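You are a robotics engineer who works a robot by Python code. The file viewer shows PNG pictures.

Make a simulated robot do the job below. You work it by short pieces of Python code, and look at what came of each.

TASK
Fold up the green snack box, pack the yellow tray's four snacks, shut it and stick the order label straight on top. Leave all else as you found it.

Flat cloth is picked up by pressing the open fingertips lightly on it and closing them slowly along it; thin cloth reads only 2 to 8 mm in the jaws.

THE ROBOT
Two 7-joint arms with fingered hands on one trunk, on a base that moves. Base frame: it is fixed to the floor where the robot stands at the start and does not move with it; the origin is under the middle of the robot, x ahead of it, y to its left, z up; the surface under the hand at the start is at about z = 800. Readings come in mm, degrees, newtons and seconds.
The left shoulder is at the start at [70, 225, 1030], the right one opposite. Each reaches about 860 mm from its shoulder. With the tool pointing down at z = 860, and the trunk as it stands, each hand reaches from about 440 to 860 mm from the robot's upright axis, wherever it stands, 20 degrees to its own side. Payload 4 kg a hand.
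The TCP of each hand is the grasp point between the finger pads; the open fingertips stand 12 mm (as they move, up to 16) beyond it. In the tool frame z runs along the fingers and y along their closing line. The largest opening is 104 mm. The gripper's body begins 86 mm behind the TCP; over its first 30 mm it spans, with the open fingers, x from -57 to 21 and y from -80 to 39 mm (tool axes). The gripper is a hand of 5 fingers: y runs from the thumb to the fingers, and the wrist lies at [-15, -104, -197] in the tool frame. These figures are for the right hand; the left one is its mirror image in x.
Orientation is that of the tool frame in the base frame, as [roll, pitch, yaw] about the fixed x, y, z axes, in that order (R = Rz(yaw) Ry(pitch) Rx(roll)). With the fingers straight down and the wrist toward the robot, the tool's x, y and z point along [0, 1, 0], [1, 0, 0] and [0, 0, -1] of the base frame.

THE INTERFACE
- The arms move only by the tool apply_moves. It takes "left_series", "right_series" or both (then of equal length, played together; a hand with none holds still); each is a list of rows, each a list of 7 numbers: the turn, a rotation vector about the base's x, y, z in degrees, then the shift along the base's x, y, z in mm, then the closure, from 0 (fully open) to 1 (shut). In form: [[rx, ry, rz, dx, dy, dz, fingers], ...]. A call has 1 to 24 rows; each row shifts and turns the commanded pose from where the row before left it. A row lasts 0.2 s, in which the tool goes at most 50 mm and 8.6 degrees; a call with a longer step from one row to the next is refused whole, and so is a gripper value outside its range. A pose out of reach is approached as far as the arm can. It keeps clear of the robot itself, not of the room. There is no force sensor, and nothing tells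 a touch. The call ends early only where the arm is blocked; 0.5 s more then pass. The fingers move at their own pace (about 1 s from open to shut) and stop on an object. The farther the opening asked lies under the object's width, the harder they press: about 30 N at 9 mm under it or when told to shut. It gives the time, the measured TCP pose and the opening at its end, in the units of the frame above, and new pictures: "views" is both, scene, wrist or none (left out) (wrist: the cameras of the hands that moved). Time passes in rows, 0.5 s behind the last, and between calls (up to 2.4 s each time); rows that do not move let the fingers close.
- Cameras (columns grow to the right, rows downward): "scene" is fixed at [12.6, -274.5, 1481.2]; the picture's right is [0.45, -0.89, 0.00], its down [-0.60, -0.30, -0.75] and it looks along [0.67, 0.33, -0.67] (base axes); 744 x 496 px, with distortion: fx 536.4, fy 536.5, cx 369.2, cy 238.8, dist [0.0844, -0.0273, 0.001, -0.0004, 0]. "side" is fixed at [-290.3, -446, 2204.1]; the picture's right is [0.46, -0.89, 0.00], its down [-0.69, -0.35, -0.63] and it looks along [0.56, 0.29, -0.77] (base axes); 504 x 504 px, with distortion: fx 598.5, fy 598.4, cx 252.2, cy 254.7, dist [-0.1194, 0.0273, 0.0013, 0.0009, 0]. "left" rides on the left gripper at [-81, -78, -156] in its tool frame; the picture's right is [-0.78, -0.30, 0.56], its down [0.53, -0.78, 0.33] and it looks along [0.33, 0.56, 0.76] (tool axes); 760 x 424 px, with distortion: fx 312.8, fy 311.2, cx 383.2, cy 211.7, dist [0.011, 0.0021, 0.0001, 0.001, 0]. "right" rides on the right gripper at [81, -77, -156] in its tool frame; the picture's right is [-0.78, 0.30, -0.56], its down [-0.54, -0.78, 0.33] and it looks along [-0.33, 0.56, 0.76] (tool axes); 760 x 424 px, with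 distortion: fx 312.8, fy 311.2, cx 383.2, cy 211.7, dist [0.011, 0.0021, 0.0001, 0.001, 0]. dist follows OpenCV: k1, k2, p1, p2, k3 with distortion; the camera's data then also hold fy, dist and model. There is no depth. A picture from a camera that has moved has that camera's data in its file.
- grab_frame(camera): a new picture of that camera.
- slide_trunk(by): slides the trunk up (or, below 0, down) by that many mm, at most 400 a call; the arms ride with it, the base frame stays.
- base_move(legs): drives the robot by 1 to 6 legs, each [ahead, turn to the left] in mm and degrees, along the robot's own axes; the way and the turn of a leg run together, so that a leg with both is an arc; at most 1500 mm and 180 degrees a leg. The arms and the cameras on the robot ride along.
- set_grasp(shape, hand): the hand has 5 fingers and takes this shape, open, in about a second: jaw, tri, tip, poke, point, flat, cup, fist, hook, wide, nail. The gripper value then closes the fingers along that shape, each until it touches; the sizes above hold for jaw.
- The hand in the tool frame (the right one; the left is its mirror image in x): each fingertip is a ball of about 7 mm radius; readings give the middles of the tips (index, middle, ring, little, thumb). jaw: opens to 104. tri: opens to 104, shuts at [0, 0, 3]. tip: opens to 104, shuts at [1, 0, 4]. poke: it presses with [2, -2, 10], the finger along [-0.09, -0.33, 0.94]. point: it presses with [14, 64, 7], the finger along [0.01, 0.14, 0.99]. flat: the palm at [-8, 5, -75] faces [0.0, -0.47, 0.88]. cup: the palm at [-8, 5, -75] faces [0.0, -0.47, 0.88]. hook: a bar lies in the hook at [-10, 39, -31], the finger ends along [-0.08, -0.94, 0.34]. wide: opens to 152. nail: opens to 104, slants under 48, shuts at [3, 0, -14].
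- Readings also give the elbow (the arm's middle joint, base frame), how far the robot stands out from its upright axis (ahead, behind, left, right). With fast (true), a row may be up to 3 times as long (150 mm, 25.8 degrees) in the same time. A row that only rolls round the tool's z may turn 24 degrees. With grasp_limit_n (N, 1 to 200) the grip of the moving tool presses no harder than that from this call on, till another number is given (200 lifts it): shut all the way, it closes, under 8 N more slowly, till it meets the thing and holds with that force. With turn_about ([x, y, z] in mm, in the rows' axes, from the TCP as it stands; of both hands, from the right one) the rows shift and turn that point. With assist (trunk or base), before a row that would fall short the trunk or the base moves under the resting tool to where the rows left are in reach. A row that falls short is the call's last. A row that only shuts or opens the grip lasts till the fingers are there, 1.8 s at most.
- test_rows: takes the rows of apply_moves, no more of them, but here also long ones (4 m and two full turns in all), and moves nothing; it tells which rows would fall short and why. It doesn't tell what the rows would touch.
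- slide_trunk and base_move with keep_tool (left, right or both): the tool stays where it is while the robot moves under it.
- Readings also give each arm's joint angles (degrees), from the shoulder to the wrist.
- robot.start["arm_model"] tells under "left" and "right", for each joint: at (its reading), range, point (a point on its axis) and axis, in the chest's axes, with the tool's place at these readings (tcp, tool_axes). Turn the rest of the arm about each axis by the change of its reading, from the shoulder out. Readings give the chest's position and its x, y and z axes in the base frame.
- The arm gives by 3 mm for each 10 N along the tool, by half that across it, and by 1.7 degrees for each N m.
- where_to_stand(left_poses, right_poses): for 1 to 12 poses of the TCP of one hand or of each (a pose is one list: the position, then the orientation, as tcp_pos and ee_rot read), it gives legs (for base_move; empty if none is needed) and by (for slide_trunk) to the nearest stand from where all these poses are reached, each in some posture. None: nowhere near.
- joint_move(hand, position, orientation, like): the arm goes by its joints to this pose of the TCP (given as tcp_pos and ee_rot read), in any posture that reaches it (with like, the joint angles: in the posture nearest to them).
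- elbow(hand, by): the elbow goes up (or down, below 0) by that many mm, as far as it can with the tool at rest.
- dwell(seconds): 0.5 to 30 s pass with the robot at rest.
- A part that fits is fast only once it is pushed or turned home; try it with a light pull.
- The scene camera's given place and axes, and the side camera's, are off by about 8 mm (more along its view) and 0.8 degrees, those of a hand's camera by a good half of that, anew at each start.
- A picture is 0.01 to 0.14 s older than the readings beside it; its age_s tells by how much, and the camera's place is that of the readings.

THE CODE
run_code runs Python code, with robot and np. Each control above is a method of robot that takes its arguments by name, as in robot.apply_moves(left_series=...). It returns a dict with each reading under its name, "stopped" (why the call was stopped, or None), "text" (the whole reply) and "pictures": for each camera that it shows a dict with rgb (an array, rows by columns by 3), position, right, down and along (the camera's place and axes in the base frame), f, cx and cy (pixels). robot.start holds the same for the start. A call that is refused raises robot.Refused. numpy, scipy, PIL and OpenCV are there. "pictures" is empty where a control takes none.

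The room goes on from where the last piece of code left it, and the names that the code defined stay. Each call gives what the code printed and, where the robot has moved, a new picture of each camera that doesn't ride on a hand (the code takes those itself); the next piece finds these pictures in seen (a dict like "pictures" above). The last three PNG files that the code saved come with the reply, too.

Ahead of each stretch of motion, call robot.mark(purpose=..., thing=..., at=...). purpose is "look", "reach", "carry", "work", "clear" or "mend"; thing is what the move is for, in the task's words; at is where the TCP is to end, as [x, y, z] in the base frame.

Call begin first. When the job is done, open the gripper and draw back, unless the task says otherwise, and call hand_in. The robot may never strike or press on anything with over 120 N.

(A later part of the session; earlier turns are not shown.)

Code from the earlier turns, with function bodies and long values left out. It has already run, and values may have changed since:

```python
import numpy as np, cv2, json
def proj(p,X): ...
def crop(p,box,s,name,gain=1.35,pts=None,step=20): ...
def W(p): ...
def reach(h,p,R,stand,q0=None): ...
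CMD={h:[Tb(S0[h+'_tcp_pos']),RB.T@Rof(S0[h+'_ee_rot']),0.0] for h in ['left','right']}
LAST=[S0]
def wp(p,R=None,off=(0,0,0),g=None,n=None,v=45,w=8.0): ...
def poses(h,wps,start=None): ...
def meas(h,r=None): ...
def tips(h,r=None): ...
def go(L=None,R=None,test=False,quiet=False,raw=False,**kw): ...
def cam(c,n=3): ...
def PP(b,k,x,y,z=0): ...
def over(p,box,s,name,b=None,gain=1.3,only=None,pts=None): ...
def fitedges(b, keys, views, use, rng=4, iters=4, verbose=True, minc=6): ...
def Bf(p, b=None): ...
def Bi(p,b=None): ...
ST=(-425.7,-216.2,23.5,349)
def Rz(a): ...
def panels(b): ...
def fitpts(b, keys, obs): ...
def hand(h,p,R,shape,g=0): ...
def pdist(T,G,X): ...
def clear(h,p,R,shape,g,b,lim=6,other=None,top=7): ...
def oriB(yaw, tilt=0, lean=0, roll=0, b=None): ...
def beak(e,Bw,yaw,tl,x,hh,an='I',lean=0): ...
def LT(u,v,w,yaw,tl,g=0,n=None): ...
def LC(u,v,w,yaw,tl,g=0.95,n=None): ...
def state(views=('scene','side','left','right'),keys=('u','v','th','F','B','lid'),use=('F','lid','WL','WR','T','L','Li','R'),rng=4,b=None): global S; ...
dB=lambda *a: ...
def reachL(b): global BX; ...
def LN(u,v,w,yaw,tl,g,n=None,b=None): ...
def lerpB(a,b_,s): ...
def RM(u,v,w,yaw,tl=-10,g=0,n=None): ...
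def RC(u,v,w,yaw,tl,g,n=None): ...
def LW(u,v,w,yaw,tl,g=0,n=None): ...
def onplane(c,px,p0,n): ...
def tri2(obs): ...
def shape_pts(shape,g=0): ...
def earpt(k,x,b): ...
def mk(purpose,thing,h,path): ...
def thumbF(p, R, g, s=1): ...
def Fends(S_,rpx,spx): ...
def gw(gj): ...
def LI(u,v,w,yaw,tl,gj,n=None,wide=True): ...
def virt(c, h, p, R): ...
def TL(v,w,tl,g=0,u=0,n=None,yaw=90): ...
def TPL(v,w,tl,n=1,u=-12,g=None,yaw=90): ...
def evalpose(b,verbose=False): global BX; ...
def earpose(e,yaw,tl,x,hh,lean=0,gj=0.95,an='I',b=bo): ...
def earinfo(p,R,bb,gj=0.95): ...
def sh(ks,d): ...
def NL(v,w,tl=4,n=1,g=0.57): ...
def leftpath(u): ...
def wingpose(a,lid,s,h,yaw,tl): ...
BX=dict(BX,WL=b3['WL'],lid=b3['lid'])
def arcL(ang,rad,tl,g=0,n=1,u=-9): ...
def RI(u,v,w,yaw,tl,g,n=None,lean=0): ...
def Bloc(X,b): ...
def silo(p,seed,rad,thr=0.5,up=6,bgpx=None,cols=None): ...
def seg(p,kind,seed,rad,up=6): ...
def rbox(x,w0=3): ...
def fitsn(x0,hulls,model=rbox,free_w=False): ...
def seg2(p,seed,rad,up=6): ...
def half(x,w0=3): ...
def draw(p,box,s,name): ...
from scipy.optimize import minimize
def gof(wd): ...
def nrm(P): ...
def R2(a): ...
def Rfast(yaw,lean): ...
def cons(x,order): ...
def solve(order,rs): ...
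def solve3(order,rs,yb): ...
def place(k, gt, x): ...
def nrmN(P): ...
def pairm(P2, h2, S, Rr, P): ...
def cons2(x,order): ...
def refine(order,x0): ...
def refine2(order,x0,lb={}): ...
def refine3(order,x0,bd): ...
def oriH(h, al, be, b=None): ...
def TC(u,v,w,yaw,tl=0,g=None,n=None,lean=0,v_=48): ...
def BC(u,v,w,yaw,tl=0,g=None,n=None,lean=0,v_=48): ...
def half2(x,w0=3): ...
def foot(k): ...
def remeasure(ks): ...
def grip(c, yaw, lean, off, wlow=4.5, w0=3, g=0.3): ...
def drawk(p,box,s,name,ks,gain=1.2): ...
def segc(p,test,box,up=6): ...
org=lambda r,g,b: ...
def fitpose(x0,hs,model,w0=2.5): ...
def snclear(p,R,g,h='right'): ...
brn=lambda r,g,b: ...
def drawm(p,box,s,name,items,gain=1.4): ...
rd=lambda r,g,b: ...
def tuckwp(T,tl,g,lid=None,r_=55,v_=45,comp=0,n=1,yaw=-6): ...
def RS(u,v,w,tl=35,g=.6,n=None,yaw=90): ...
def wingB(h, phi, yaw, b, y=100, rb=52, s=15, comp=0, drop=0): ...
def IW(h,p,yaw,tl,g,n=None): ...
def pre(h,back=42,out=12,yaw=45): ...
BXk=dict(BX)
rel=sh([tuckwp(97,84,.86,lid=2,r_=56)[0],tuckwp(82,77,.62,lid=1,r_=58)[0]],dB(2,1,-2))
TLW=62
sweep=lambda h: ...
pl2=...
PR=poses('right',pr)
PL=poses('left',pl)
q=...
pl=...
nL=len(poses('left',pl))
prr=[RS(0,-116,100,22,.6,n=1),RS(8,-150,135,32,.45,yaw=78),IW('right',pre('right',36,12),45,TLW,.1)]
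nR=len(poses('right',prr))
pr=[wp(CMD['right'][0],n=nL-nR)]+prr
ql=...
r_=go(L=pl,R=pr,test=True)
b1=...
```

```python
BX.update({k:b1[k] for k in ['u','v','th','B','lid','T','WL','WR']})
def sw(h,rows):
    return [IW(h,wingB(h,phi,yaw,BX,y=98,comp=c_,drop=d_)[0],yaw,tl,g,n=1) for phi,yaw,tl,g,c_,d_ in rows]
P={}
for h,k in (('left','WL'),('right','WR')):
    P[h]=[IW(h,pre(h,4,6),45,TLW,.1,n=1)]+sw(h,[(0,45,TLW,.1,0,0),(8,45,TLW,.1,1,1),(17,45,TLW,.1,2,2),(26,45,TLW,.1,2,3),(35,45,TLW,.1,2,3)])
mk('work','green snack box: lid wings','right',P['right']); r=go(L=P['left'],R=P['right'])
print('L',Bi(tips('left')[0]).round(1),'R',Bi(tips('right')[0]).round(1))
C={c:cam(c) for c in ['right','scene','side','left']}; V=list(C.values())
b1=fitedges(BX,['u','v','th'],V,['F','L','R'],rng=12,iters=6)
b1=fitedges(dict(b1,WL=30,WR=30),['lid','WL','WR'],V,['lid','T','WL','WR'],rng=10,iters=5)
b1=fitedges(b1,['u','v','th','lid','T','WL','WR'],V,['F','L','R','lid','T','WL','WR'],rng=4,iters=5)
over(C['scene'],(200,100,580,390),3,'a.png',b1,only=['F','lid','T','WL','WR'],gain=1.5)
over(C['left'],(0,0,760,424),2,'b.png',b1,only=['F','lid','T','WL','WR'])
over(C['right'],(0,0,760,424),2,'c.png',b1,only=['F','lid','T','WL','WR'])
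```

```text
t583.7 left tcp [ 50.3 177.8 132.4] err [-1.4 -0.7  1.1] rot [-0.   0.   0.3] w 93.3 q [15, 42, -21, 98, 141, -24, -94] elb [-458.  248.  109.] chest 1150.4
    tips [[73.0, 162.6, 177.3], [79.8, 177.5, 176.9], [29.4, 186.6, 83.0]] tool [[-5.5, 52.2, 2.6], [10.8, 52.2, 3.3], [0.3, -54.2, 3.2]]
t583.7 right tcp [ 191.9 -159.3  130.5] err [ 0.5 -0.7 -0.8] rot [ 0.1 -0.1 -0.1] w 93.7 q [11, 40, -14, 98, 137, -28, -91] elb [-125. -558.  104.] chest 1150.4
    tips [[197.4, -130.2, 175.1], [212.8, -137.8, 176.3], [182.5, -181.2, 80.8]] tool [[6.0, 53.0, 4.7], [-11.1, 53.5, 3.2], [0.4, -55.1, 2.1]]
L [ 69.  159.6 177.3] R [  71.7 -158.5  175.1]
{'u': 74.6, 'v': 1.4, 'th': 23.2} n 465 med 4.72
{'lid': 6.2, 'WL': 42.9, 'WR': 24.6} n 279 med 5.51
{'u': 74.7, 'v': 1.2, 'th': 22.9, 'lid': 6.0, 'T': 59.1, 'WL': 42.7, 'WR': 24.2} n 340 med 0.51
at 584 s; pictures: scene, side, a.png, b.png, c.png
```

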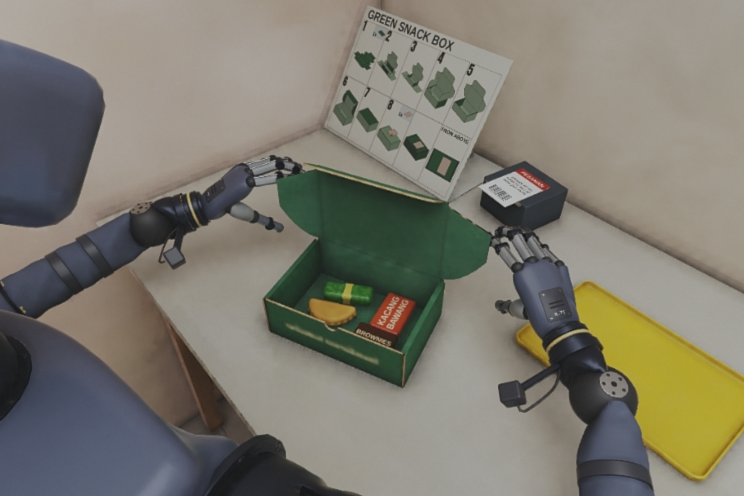

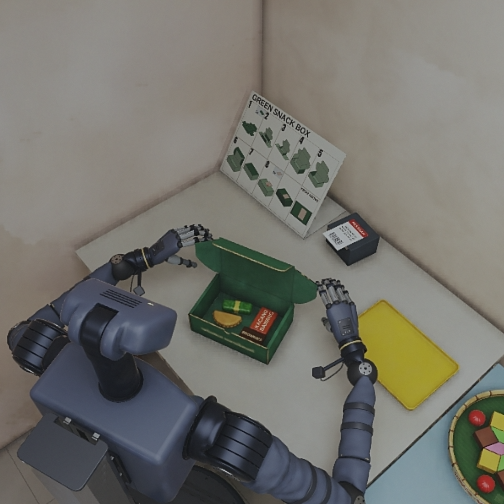

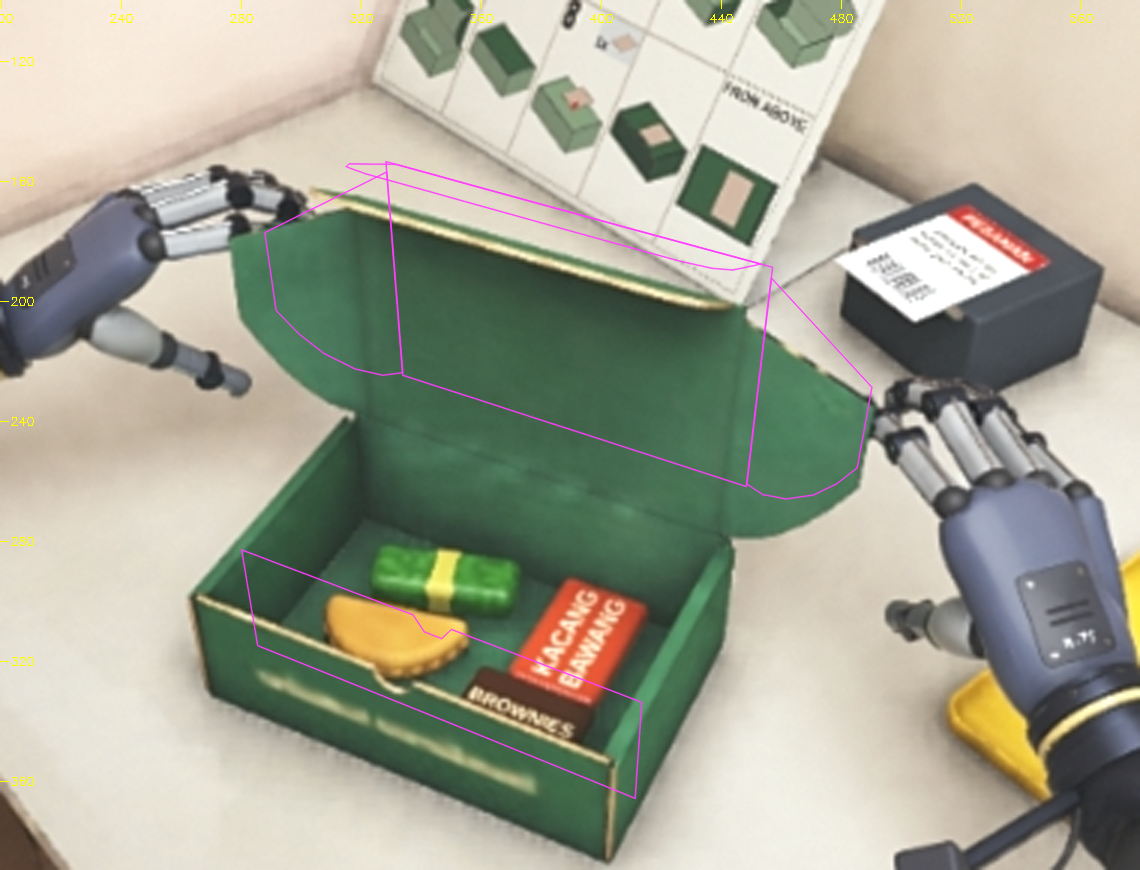

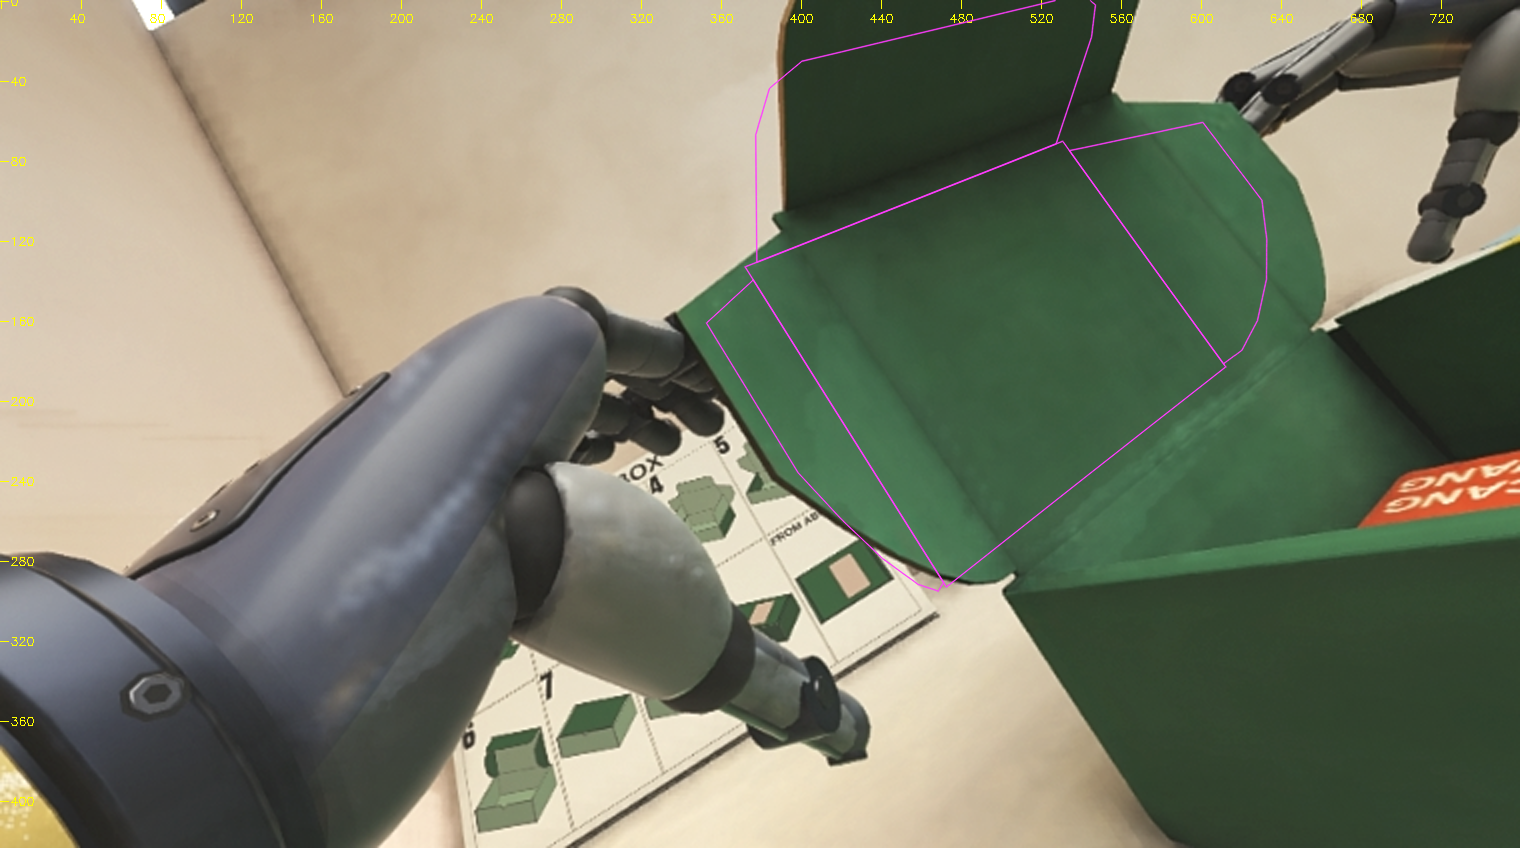

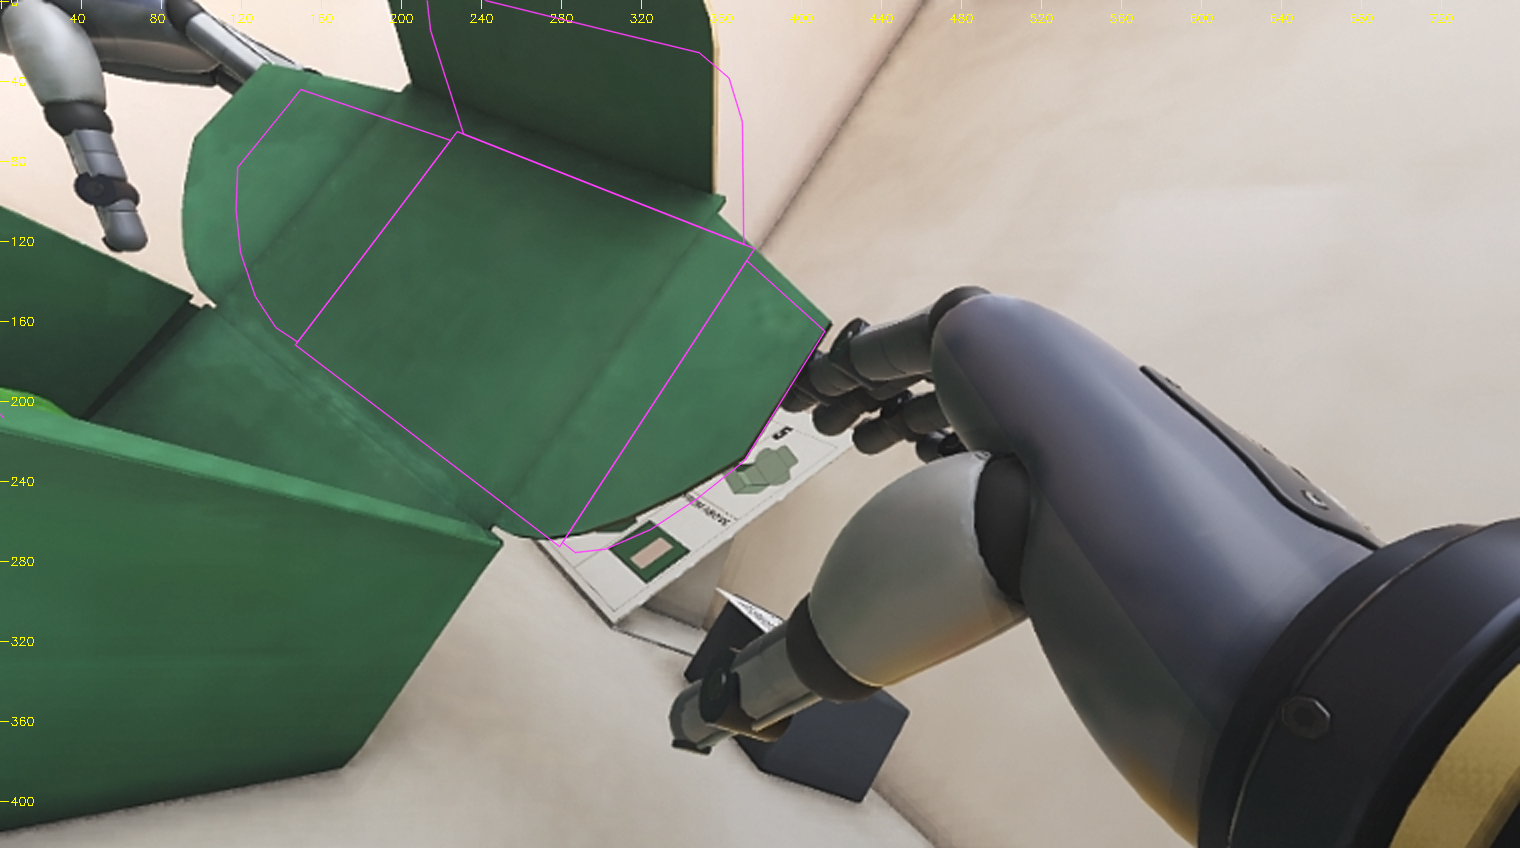

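```python
sc=lambda x,y:np.array([200+(x+.5)/3-.5,100+(y+.5)/3-.5])
h2=lambda x,y:np.array([(x+.5)/2-.5,(y+.5)/2-.5])
obs=[(C['scene'],'F',0,-114.5,sc(213,694)),(C['scene'],'F',0,114.5,sc(606,858)),(C['scene'],'F',77,114.5,sc(610,762)),(C['scene'],'F',77,-114.5,sc(199,597)),
     (C['left'],'WL',68,-118,h2(672,316)),(C['left'],'WR',68,118,h2(1229,103)),(C['right'],'WR',68,118,h2(830,324)),(C['right'],'WL',68,-118,h2(263,65)),(C['right'],'lid',149.5,-108,h2(725,197)),(C['left'],'lid',149.5,108,h2(774,214))]
b1=fitpts(dict(BX,u=35),['u','v','th','lid','WL','WR'],obs)
b1=fitedges(b1,['u','v','th','B','lid','T','WL','WR'],V,['F','L','R','lid','T','WL','WR'],rng=4,iters=5)
over(C['scene'],(200,100,580,390),3,'a.png',b1,only=['F','lid','T','WL','WR'],gain=1.5)
for h,k in (('left','WL'),('right','WR')):
    T_,G_=panels(b1); X=tips(h); print(h,((X[:2]-T_[k][:3,3])@T_[k][:3,:3]).round(1))
    p,R=meas(h,LAST[0]); N,X,Rr=hand(h,p,R,'jaw',.1); d=pdist(T_[k],G_[k],X)-Rr; i=d.argmin(); print(N[i],d[i].round(1),((X[i]-T_[k][:3,3])@T_[k][:3,:3]).round(0))
over(C['left'],(280,100,480,300),5,'b.png',b1,only=['WL'],pts=tips('left'))
over(C['right'],(280,100,480,300),5,'c.png',b1,only=['WR'],pts=tips('right'))
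```

```text
{'u': 39.3, 'v': -13.8, 'th': 23.0, 'lid': 4.6, 'WL': 19.9, 'WR': 3.7} 2.5
{'u': 37.5, 'v': -14.4, 'th': 22.7, 'B': 84.4, 'lid': 4.5, 'T': 59.2, 'WL': 21.2, 'WR': 3.4} n 973 med 0.5
left [[ 33.6 -97.9 -28.6]
 [ 39.6 -97.8 -43.8]]
index -2.5 [  73. -113.   -6.]
right [[ 59.4  95.8 -20.1]
 [ 71.6  97.2 -32.1]]
index -1.6 [ 76. 107.  -3.]
at 584 s; pictures: a.png, b.png, c.png
```

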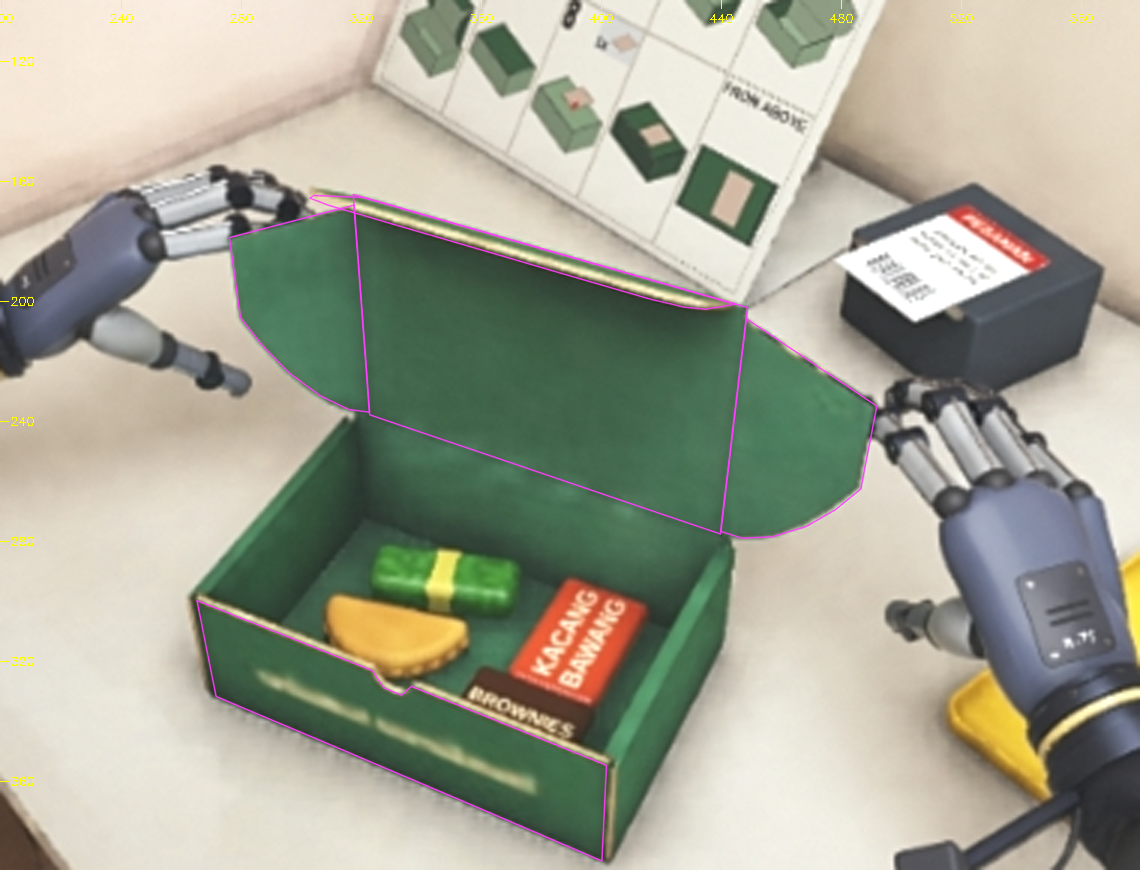

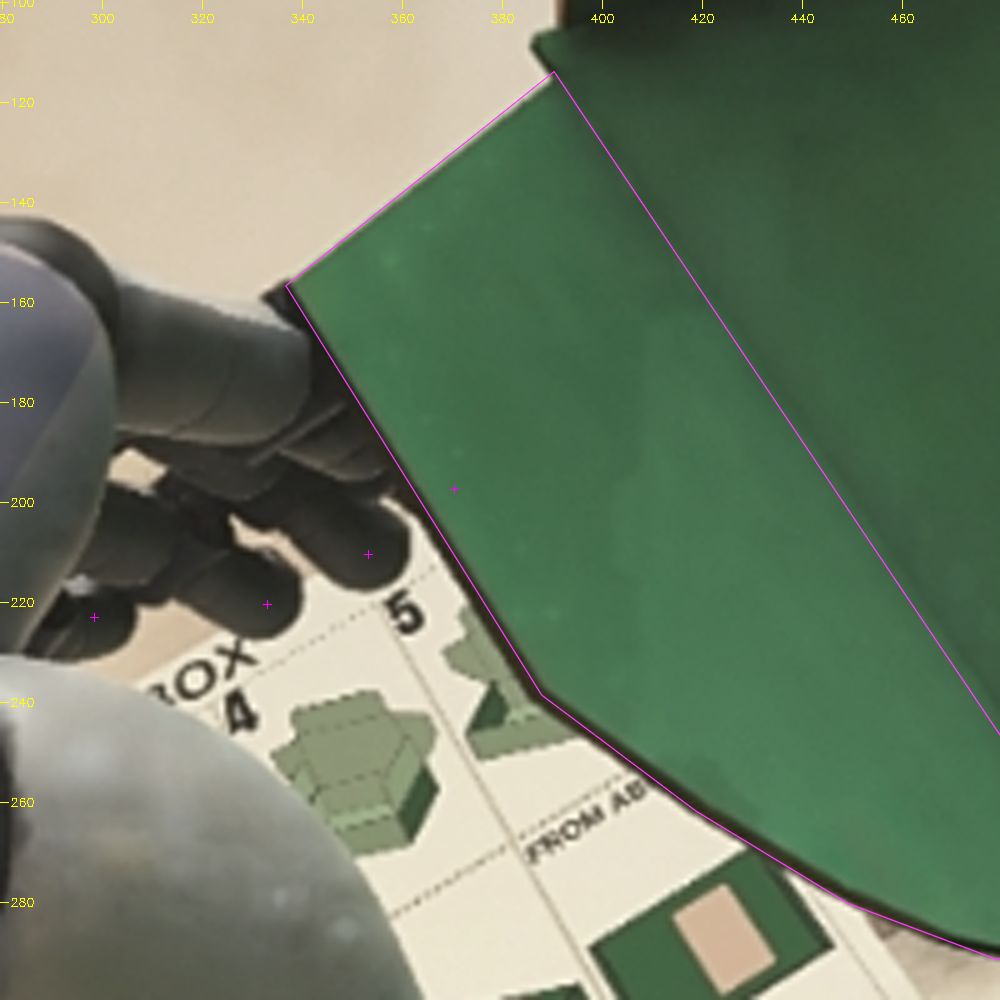

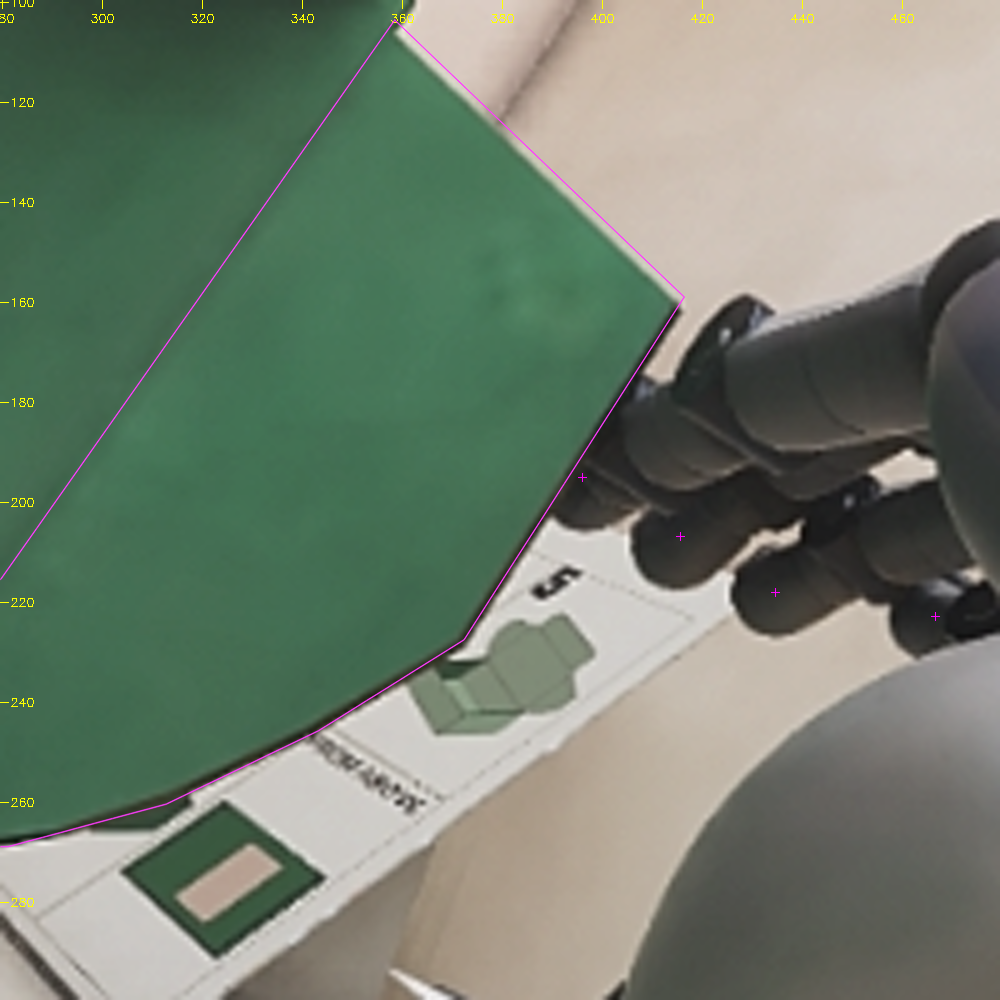

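```python
BX.update({k:b1[k] for k in ['u','v','th','B','lid','T','WL','WR']})
def simw(path,k=3.0,Ff=0.9,ka=1.0,s0=(21.2,3.4),rest=(-5.3,-1.8),verbose=True):
    # planar model in the box frame: x=(u,v,th,phiL,phiR); fingers are pins on springs
    uh=88.; 
    def tipsf(x):
        c,s=np.cos(np.radians(x[2])),np.sin(np.radians(x[2])); Rm=np.array([[c,-s],[s,c]]); a,b=np.radians(x[3:5])
        return np.array([Rm@[uh-68*np.sin(a),108+68*np.cos(a)]+x[:2],Rm@[uh-68*np.sin(b),-108-68*np.cos(b)]+x[:2]])
    x=np.array([0,0,0,*s0],float); t0=tipsf(x)+np.array([[-.45,-2.5],[-.45,2.5]])/ka; pl=np.array([0.,0.]); out=[]
    rs_=np.array(rest)
    for d in path:
        tg=t0+np.array(d).reshape(2,2); xp=x.copy(); plp=pl.copy()
        def E(y):
            e=0.5*ka*((tipsf(y)-tg)**2).sum(); ph=y[3:]-rs_
            for i in range(2):
                yl=(plp[i]+20)/0.67; a=ph[i]
                w=0.5*(a-plp[i])**2 if a<=yl else 0.5*(yl-plp[i])**2+20*(a-yl)+0.165*(a*a-yl*yl)
                e+=np.radians(k*(w+8*np.sqrt((y[3+i]-xp[3+i])**2+1e-3)))
            dd=y[:3]-xp[:3]; e+=Ff*np.sqrt(dd[0]**2+dd[1]**2+(np.radians(dd[2])*75)**2+1e-3)
            return e
        x=minimize(E,x,method='BFGS').x; pl=np.maximum(pl,0.67*(x[3:]-rs_)-20); F=ka*(tg-tipsf(x)); out.append(np.r_[x,F.ravel()])
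    return np.array(out)
def mkpath(segs):
    P=[];cur=np.zeros(4)
    for d,n in segs:
        for i in range(n): cur=cur+np.array(d)/n; P.append(cur.copy())
    return P
for nm,segs in {'sq only':[((0,-25,0,25),25)],'sq+fwd20':[((-20,-25,-20,25),25)],'sq+fwd40':[((-40,-25,-40,25),25)],'R fwd':[((-25,-20,-50,20),25)],'L fwd':[((-50,-20,-25,20),25)],'R in':[((-30,-8,-40,35),25)],'L in':[((-30,-35,-40,8),25)]}.items():
    for k_,Ff in ((3,.9),(4.5,.9)):
        o=simw(mkpath(segs),k=k_,Ff=Ff); print(nm,k_,[o[i].round(0).astype(int)[:5].tolist() for i in (4,9,14,24)],'F',o[9,5:].round(1),o[-1,5:].round(1))
```

```text
sq only 3 [[6, 2, 0, 29, 8], [19, 7, -1, 45, 17], [26, 11, -2, 55, 22], [34, 17, -2, 71, 30]] F [ 0.8 -3.6  0.1  4. ] [ 0.7 -2.8  0.   3.3]
sq only 4.5 [[0, 0, 0, 22, 4], [16, 5, -1, 40, 16], [24, 9, -1, 51, 21], [33, 17, -2, 69, 28]] F [ 0.9 -5.5 -0.   5.9] [ 0.8 -4.1 -0.1  4.7]
sq+fwd20 3 [[3, 1, 0, 28, 10], [12, 4, 0, 42, 21], [15, 6, 0, 50, 28], [17, 7, 1, 63, 41]] F [ 0.7 -3.7  0.1  4. ] [ 0.3 -2.6  0.1  3. ]
sq+fwd20 4.5 [[-2, 0, 0, 23, 6], [9, 2, 1, 37, 20], [13, 4, 0, 47, 27], [16, 7, 1, 61, 40]] F [ 0.9 -5.6 -0.   5.9] [ 0.5 -4.   0.   4.5]
sq+fwd40 3 [[0, 0, 1, 28, 12], [4, 2, 1, 40, 24], [5, 2, 1, 48, 33], [-1, 2, 2, 59, 47]] F [ 0.7 -3.7  0.1  4.1] [-0.3 -2.3 -0.5  2.2]
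sq+fwd40 4.5 [[-4, -1, 1, 24, 9], [1, 1, 1, 36, 22], [2, 1, 1, 45, 31], [-1, 2, 2, 57, 46]] F [ 0.8 -5.7  0.   6. ] [-0.2 -3.6 -0.6  3.5]
R fwd 3 [[0, 0, 0, 25, 13], [2, 0, 0, 33, 24], [3, 0, 0, 40, 33], [-1, -1, -1, 49, 47]] F [ 0.6 -4.2  0.3  4.3] [-0.4 -2.3 -0.4  2.2]
R fwd 4.5 [[-3, 0, 0, 22, 10], [-2, 0, 0, 29, 20], [0, 0, 0, 37, 31], [-2, -1, -1, 47, 46]] F [ 0.7 -6.5  0.2  6.5] [-0.5 -3.7 -0.4  3.6]
L fwd 3 [[-1, 0, 1, 28, 9], [0, 1, 2, 37, 17], [1, 2, 3, 45, 25], [-5, 3, 5, 56, 34]] F [ 0.7 -3.8 -0.1  4.3] [-0.2 -2.3 -0.7  2.4]
L fwd 4.5 [[-5, -1, 1, 23, 6], [-5, -1, 2, 31, 14], [-2, 1, 3, 42, 22], [-7, 3, 5, 55, 32]] F [ 1.  -6.3 -0.2  6.6] [ 0.1 -3.7 -0.9  3.9]
R in 3 [[0, 1, 1, 24, 14], [5, 1, 3, 31, 29], [6, 2, 3, 36, 40], [2, 2, 4, 42, 57]] F [ 0.6 -4.1  0.2  4.3] [-0.4 -2.3 -0.5  2.2]
R in 4.5 [[-3, 1, 1, 21, 11], [0, 1, 3, 27, 25], [3, 1, 3, 32, 38], [1, 1, 5, 39, 56]] F [ 0.7 -6.5  0.2  6.5] [-0.3 -3.7 -0.5  3.6]
L in 3 [[0, -1, 0, 29, 9], [3, 0, -1, 40, 17], [4, 0, -2, 50, 24], [0, 0, -3, 64, 33]] F [ 0.7 -3.9  0.1  4.1] [-0.4 -2.4 -0.5  2.3]
L in 4.5 [[-4, -2, 0, 24, 7], [-1, -2, -1, 36, 15], [1, -1, -1, 46, 22], [-1, -1, -3, 62, 31]] F [ 0.8 -6.   0.   6.2] [-0.3 -3.7 -0.6  3.7]
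at 584 s; pictures: none, as the robot has not moved
```

```python
def edgeoff(h):
    k='WL' if h=='left' else 'WR'; E_=PP(BX,k,68.3,-110 if h=='left' else 107); p,R,g=CMD[h]; return E_,R.T@(E_-p)
EL,oL_=edgeoff('left'); ER,oR_=edgeoff('right'); print(oL_.round(1),oR_.round(1))
pl=[wp(EL+dB(-5,-4,-.5),oriB(-45,TLW),off=oL_,n=1),wp(EL+dB(-11,-9,-1),oriB(-45,TLW),off=oL_,n=1),wp(EL+dB(-18,-14,-1),oriB(-45,TLW),off=oL_,n=1)]
pr=[wp(ER+dB(-9,4,-.5),oriB(39,TLW),off=oR_,n=1),wp(ER+dB(-21,9,-1),oriB(35,TLW),off=oR_,n=1),wp(ER+dB(-35,15,-1),oriB(35,TLW),off=oR_,n=1)]
q=LAST[0]['right_joint angles']
for p,R,g in poses('right',pr):
    q,ep,er,_=reach('right',p,R,ST,q); print(np.round(q).astype(int),round(ep),clear('right',p,R,'jaw',g,dict(BX,WR=80),lim=20,top=3))
mk('work','green snack box: lid wings','right',pr); r=go(L=pl,R=pr)
C={c:cam(c) for c in ['right','scene','side','left']}; V=list(C.values())
def boxfit(b,C,span=40):
    # coarse search of the box's place in the fixed cameras, then edges
    gs=[(p,cv2.GaussianBlur(((p['rgb'][...,1].astype(np.float32)>1.15*p['rgb'][...,0])).astype(np.float32),(0,0),1.0)) for p in (C['scene'],C['side'])]
    ins=np.array([(-77,v_,5) for v_ in np.linspace(-105,105,12)]+[(u_,-118.5,6) for u_ in np.linspace(-65,65,8)]+[(-77,112,w_) for w_ in (15,35,55)]); out=np.array([(-84,v_,0) for v_ in np.linspace(-105,105,12)]+[(u_,-126,0) for u_ in np.linspace(-65,65,8)]+[(-77,124,w_) for w_ in (15,35,55)])
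    best=(-1e9,)
    for du in np.arange(-span,span+1,3.):
        for dv in np.arange(-span,span+1,3.):
            for dt in (-9,-6,-3,0,3,6,9):
                Rm=Rz(b['th']+dt); t=[b['u']+du,b['v']+dv,0]; s=0
                for p,g in gs:
                    a=np.clip(np.round(proj(p,W(np.vstack([ins,out])@Rm.T+t))).astype(int),0,[g.shape[1]-1,g.shape[0]-1]); val=g[a[:,1],a[:,0]]; s+=val[:len(ins)].sum()-val[len(ins):].sum()
                if s>best[0]: best=(s,t[0],t[1],b['th']+dt)
    bb=dict(b,u=best[1],v=best[2],th=best[3]); return fitedges(bb,['u','v','th'],list(C.values()),['F','L','R'],rng=5,iters=4)
b1=boxfit(BX,C,30)
over(C['scene'],(200,100,580,420),3,'a.png',b1,only=['F','L','R','lid'],gain=1.5)
over(C['left'],(0,0,760,424),2,'b.png',None)
over(C['right'],(0,0,760,424),2,'c.png',None)
```

```text
[-18.6  43.8 -42.9] [ 14.3  53.  -18.5]
[  7  41 -14 105 134 -17 -90] 0 
[  3  41 -15 110 133 -10 -90] 0 
[  1  41 -14 113 132  -8 -91] 0 
t584.8 left tcp [ 39.1 158.4 131.9] err [-1.3 -0.3  1.6] rot [-0.1  0.   0.1] w 95.1 q [12, 42, -21, 103, 140, -21, -93] elb [-469.  244.  111.] chest 1150.4
    tips [[63.3, 142.2, 178.0], [68.6, 158.1, 176.4], [18.2, 167.1, 82.5]] tool [[-5.9, 54.1, 3.6], [10.8, 52.2, 3.3], [0.3, -54.2, 3.2]]
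t584.8 right tcp [ 150.2 -160.7  129.9] err [-0.8 -0.9 -0.4] rot [-0.1 -0.1  0.2] w 94.1 q [0, 41, -14, 113, 131, -9, -90] elb [-171. -581.   96.] chest 1150.4
    tips [[160.1, -133.5, 175.4], [174.4, -142.9, 175.7], [137.1, -180.8, 80.3]] tool [[6.0, 53.5, 3.6], [-11.1, 53.5, 3.2], [0.4, -55.1, 2.1]]
{'u': -1.1, 'v': -18.7, 'th': 24.5} n 440 med 0.48
at 585 s; pictures: scene, side, a.png, b.png, c.png
```

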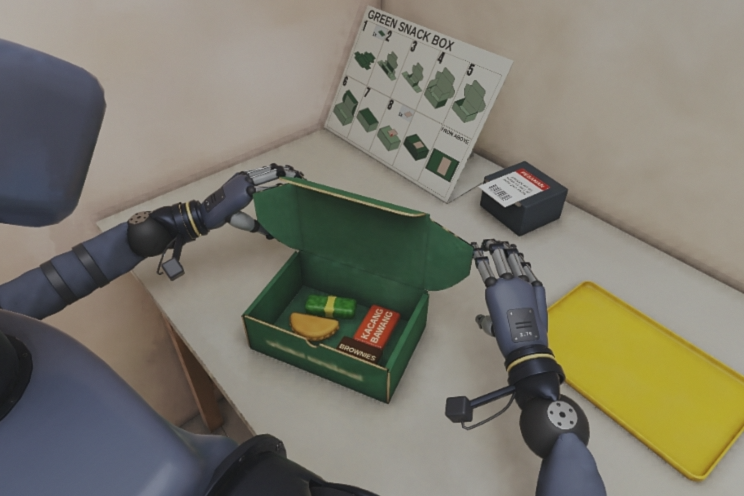

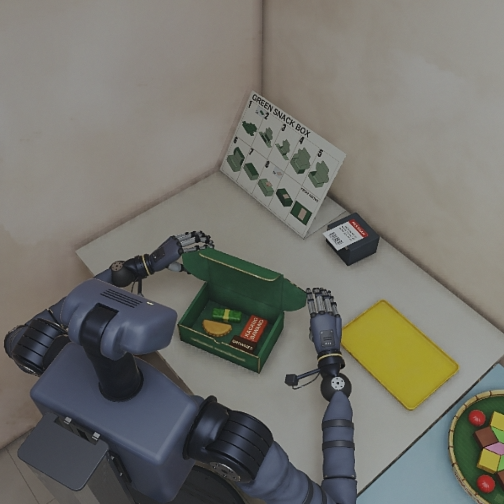

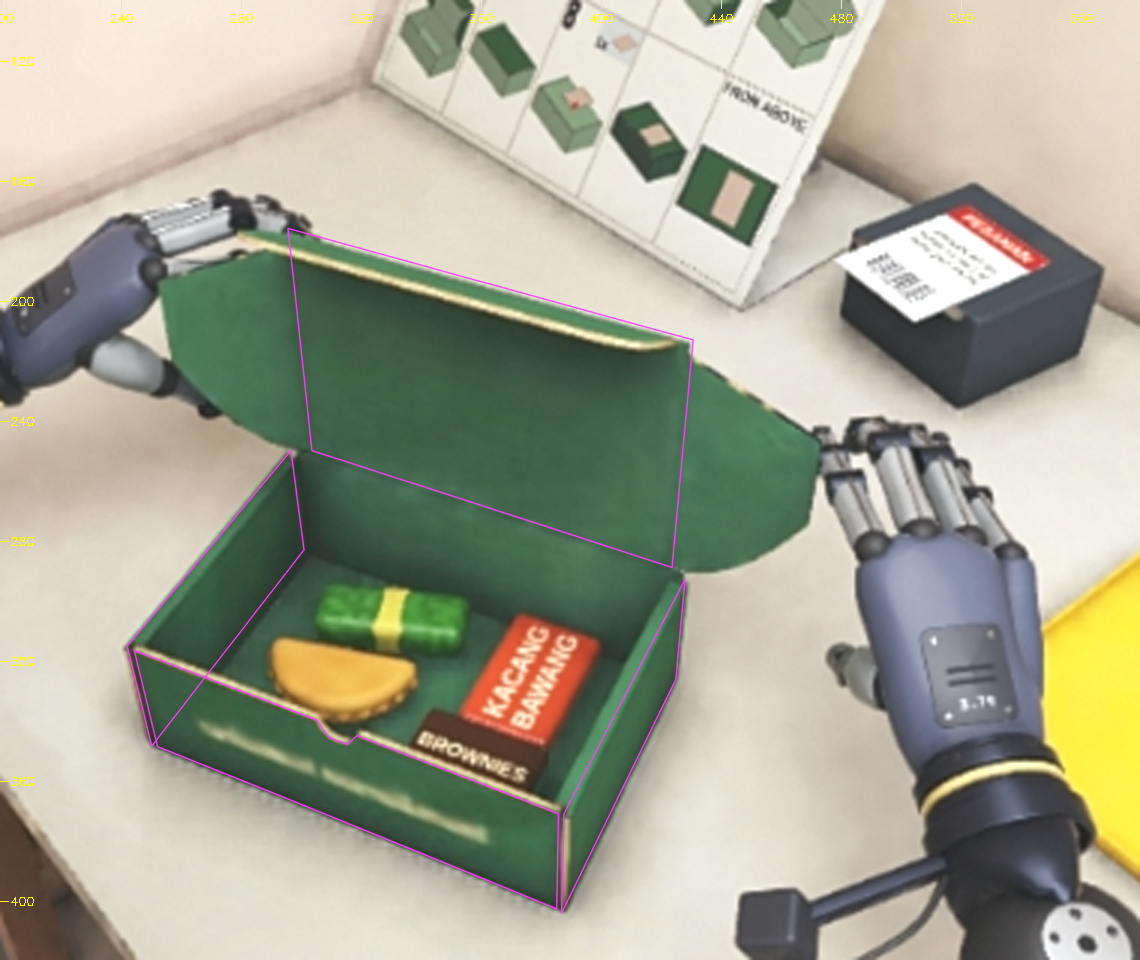

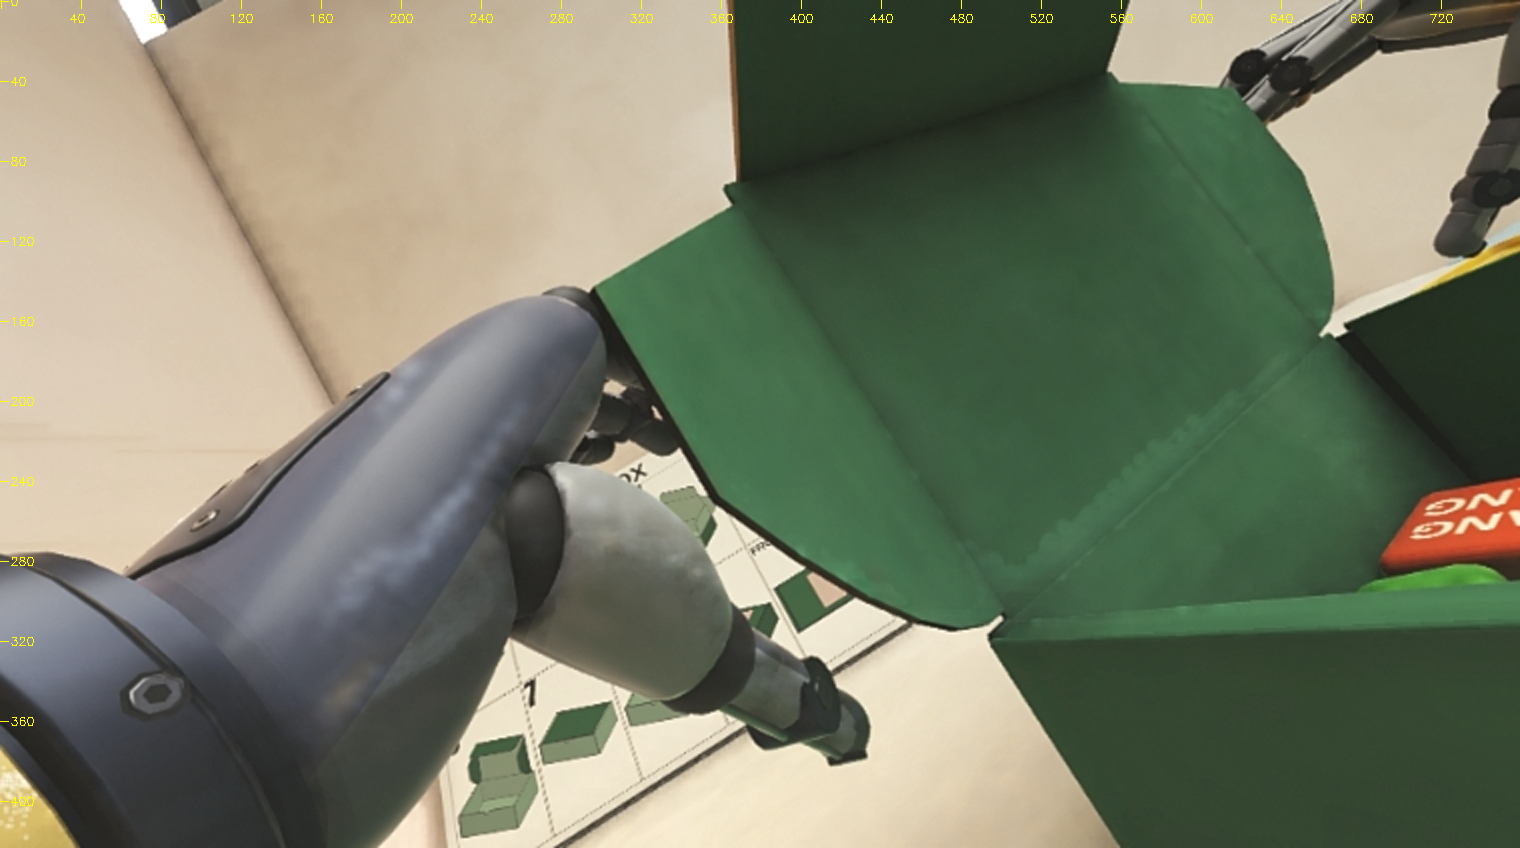

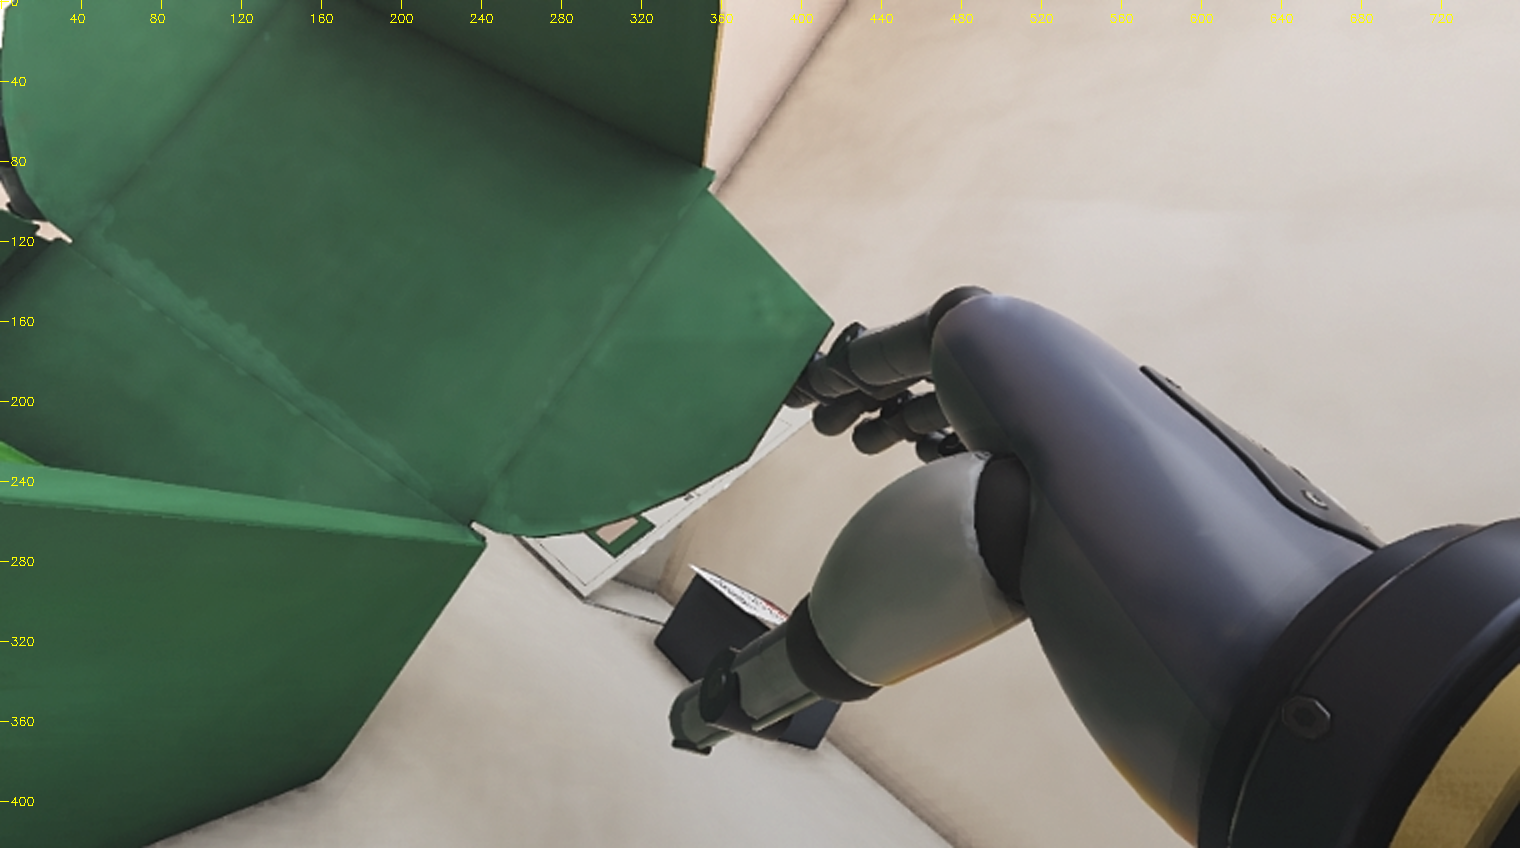

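```python
obs=[(C['left'],'WL',68,-118,h2(594,290)),(C['left'],'WL',68,-65,h2(714,498)),(C['left'],'WR',68,118,h2(1229,88)),(C['right'],'WR',68,118,h2(833,323)),(C['right'],'WR',68,65,h2(750,459)),(C['right'],'lid',149.5,-108,h2(714,171)),(C['left'],'lid',149.5,108,h2(724,185))]
b2=fitpts(b1,['lid','WL','WR'],obs)
b2=fitedges(b2,['u','v','th','B','lid','T','WL','WR'],V,['F','L','R','lid','T','WL','WR'],rng=4,iters=5)
BX.update({k:b2[k] for k in ['u','v','th','B','lid','T','WL','WR']})
for h,k in (('left','WL'),('right','WR')):
    T_,G_=panels(BX); X=tips(h); print(h,'tips in wing frame',((X[:2]-T_[k][:3,3])@T_[k][:3,:3]).round(1).tolist(),'box',Bi(X[[0,4]]).round(0).tolist())
    p,R=meas(h,LAST[0]); N,X,Rr=hand(h,p,R,'jaw',.1); d=pdist(T_[k],G_[k],X)-Rr; i=d.argmin(); print(N[i],d[i].round(1),((X[i]-T_[k][:3,3])@T_[k][:3,:3]).round(0),'tool',((X[i]-p)@R).round(0))
N,Cc,Rr=shape_pts('jaw',.1); m=np.isin(N,['index','indextip']); print(np.c_[Cc[m],Rr[m]].round(0).tolist())
over(C['side'],(130,200,370,400),5,'a.png',BX,only=['F','lid','T','WL','WR'],gain=1.5)
crop(C['right'],(360,140,460,230),10,'b.png',gain=2)
print('corners',[Bf(c_).round(0) for c_ in ((-77,118,0),(-77,-118,0))])
```

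```text
{'lid': 5.8, 'WL': 23.3, 'WR': 2.7} 1.8
{'u': -1.4, 'v': -18.4, 'th': 24.6, 'B': 85.2, 'lid': 4.5, 'T': 54.8, 'WL': 24.5, 'WR': 3.9} n 919 med 0.49
left tips in wing frame [[-7.3, -98.4, -42.6], [-0.9, -96.9, -58.1]] box [[126.0, 119.0, 178.0], [95.0, 160.0, 83.0]]
palm -2.9 [  70. -114.  -10.] tool [-12.  29. -78.]
right tips in wing frame [[62.7, 95.7, -19.3], [76.5, 96.0, -29.4]] box [[99.0, -172.0, 175.0], [58.0, -205.0, 80.0]]
index -2.9 [ 75. 106.  -0.] tool [  8.  52. -21.]
[[12.0, 29.0, -78.0, 10.0], [12.0, 32.0, -72.0, 10.0], [11.0, 34.0, -67.0, 10.0], [11.0, 37.0, -61.0, 10.0], [10.0, 40.0, -56.0, 10.0], [10.0, 43.0, -50.0, 10.0], [9.0, 45.0, -45.0, 10.0], [9.0, 48.0, -39.0, 10.0], [9.0, 48.0, -39.0, 10.0], [9.0, 49.0, -33.0, 9.0], [8.0, 51.0, -27.0, 9.0], [8.0, 52.0, -21.0, 8.0], [7.0, 53.0, -15.0, 8.0], [7.0, 53.0, -15.0, 8.0], [7.0, 53.0, -9.0, 8.0], [6.0, 54.0, -3.0, 7.0], [6.0, 54.0, 3.0, 7.0]]
corners [array([-121.,   57.,    0.]), array([ -22., -158.,    0.])]
at 585 s; pictures: a.png, b.png
```

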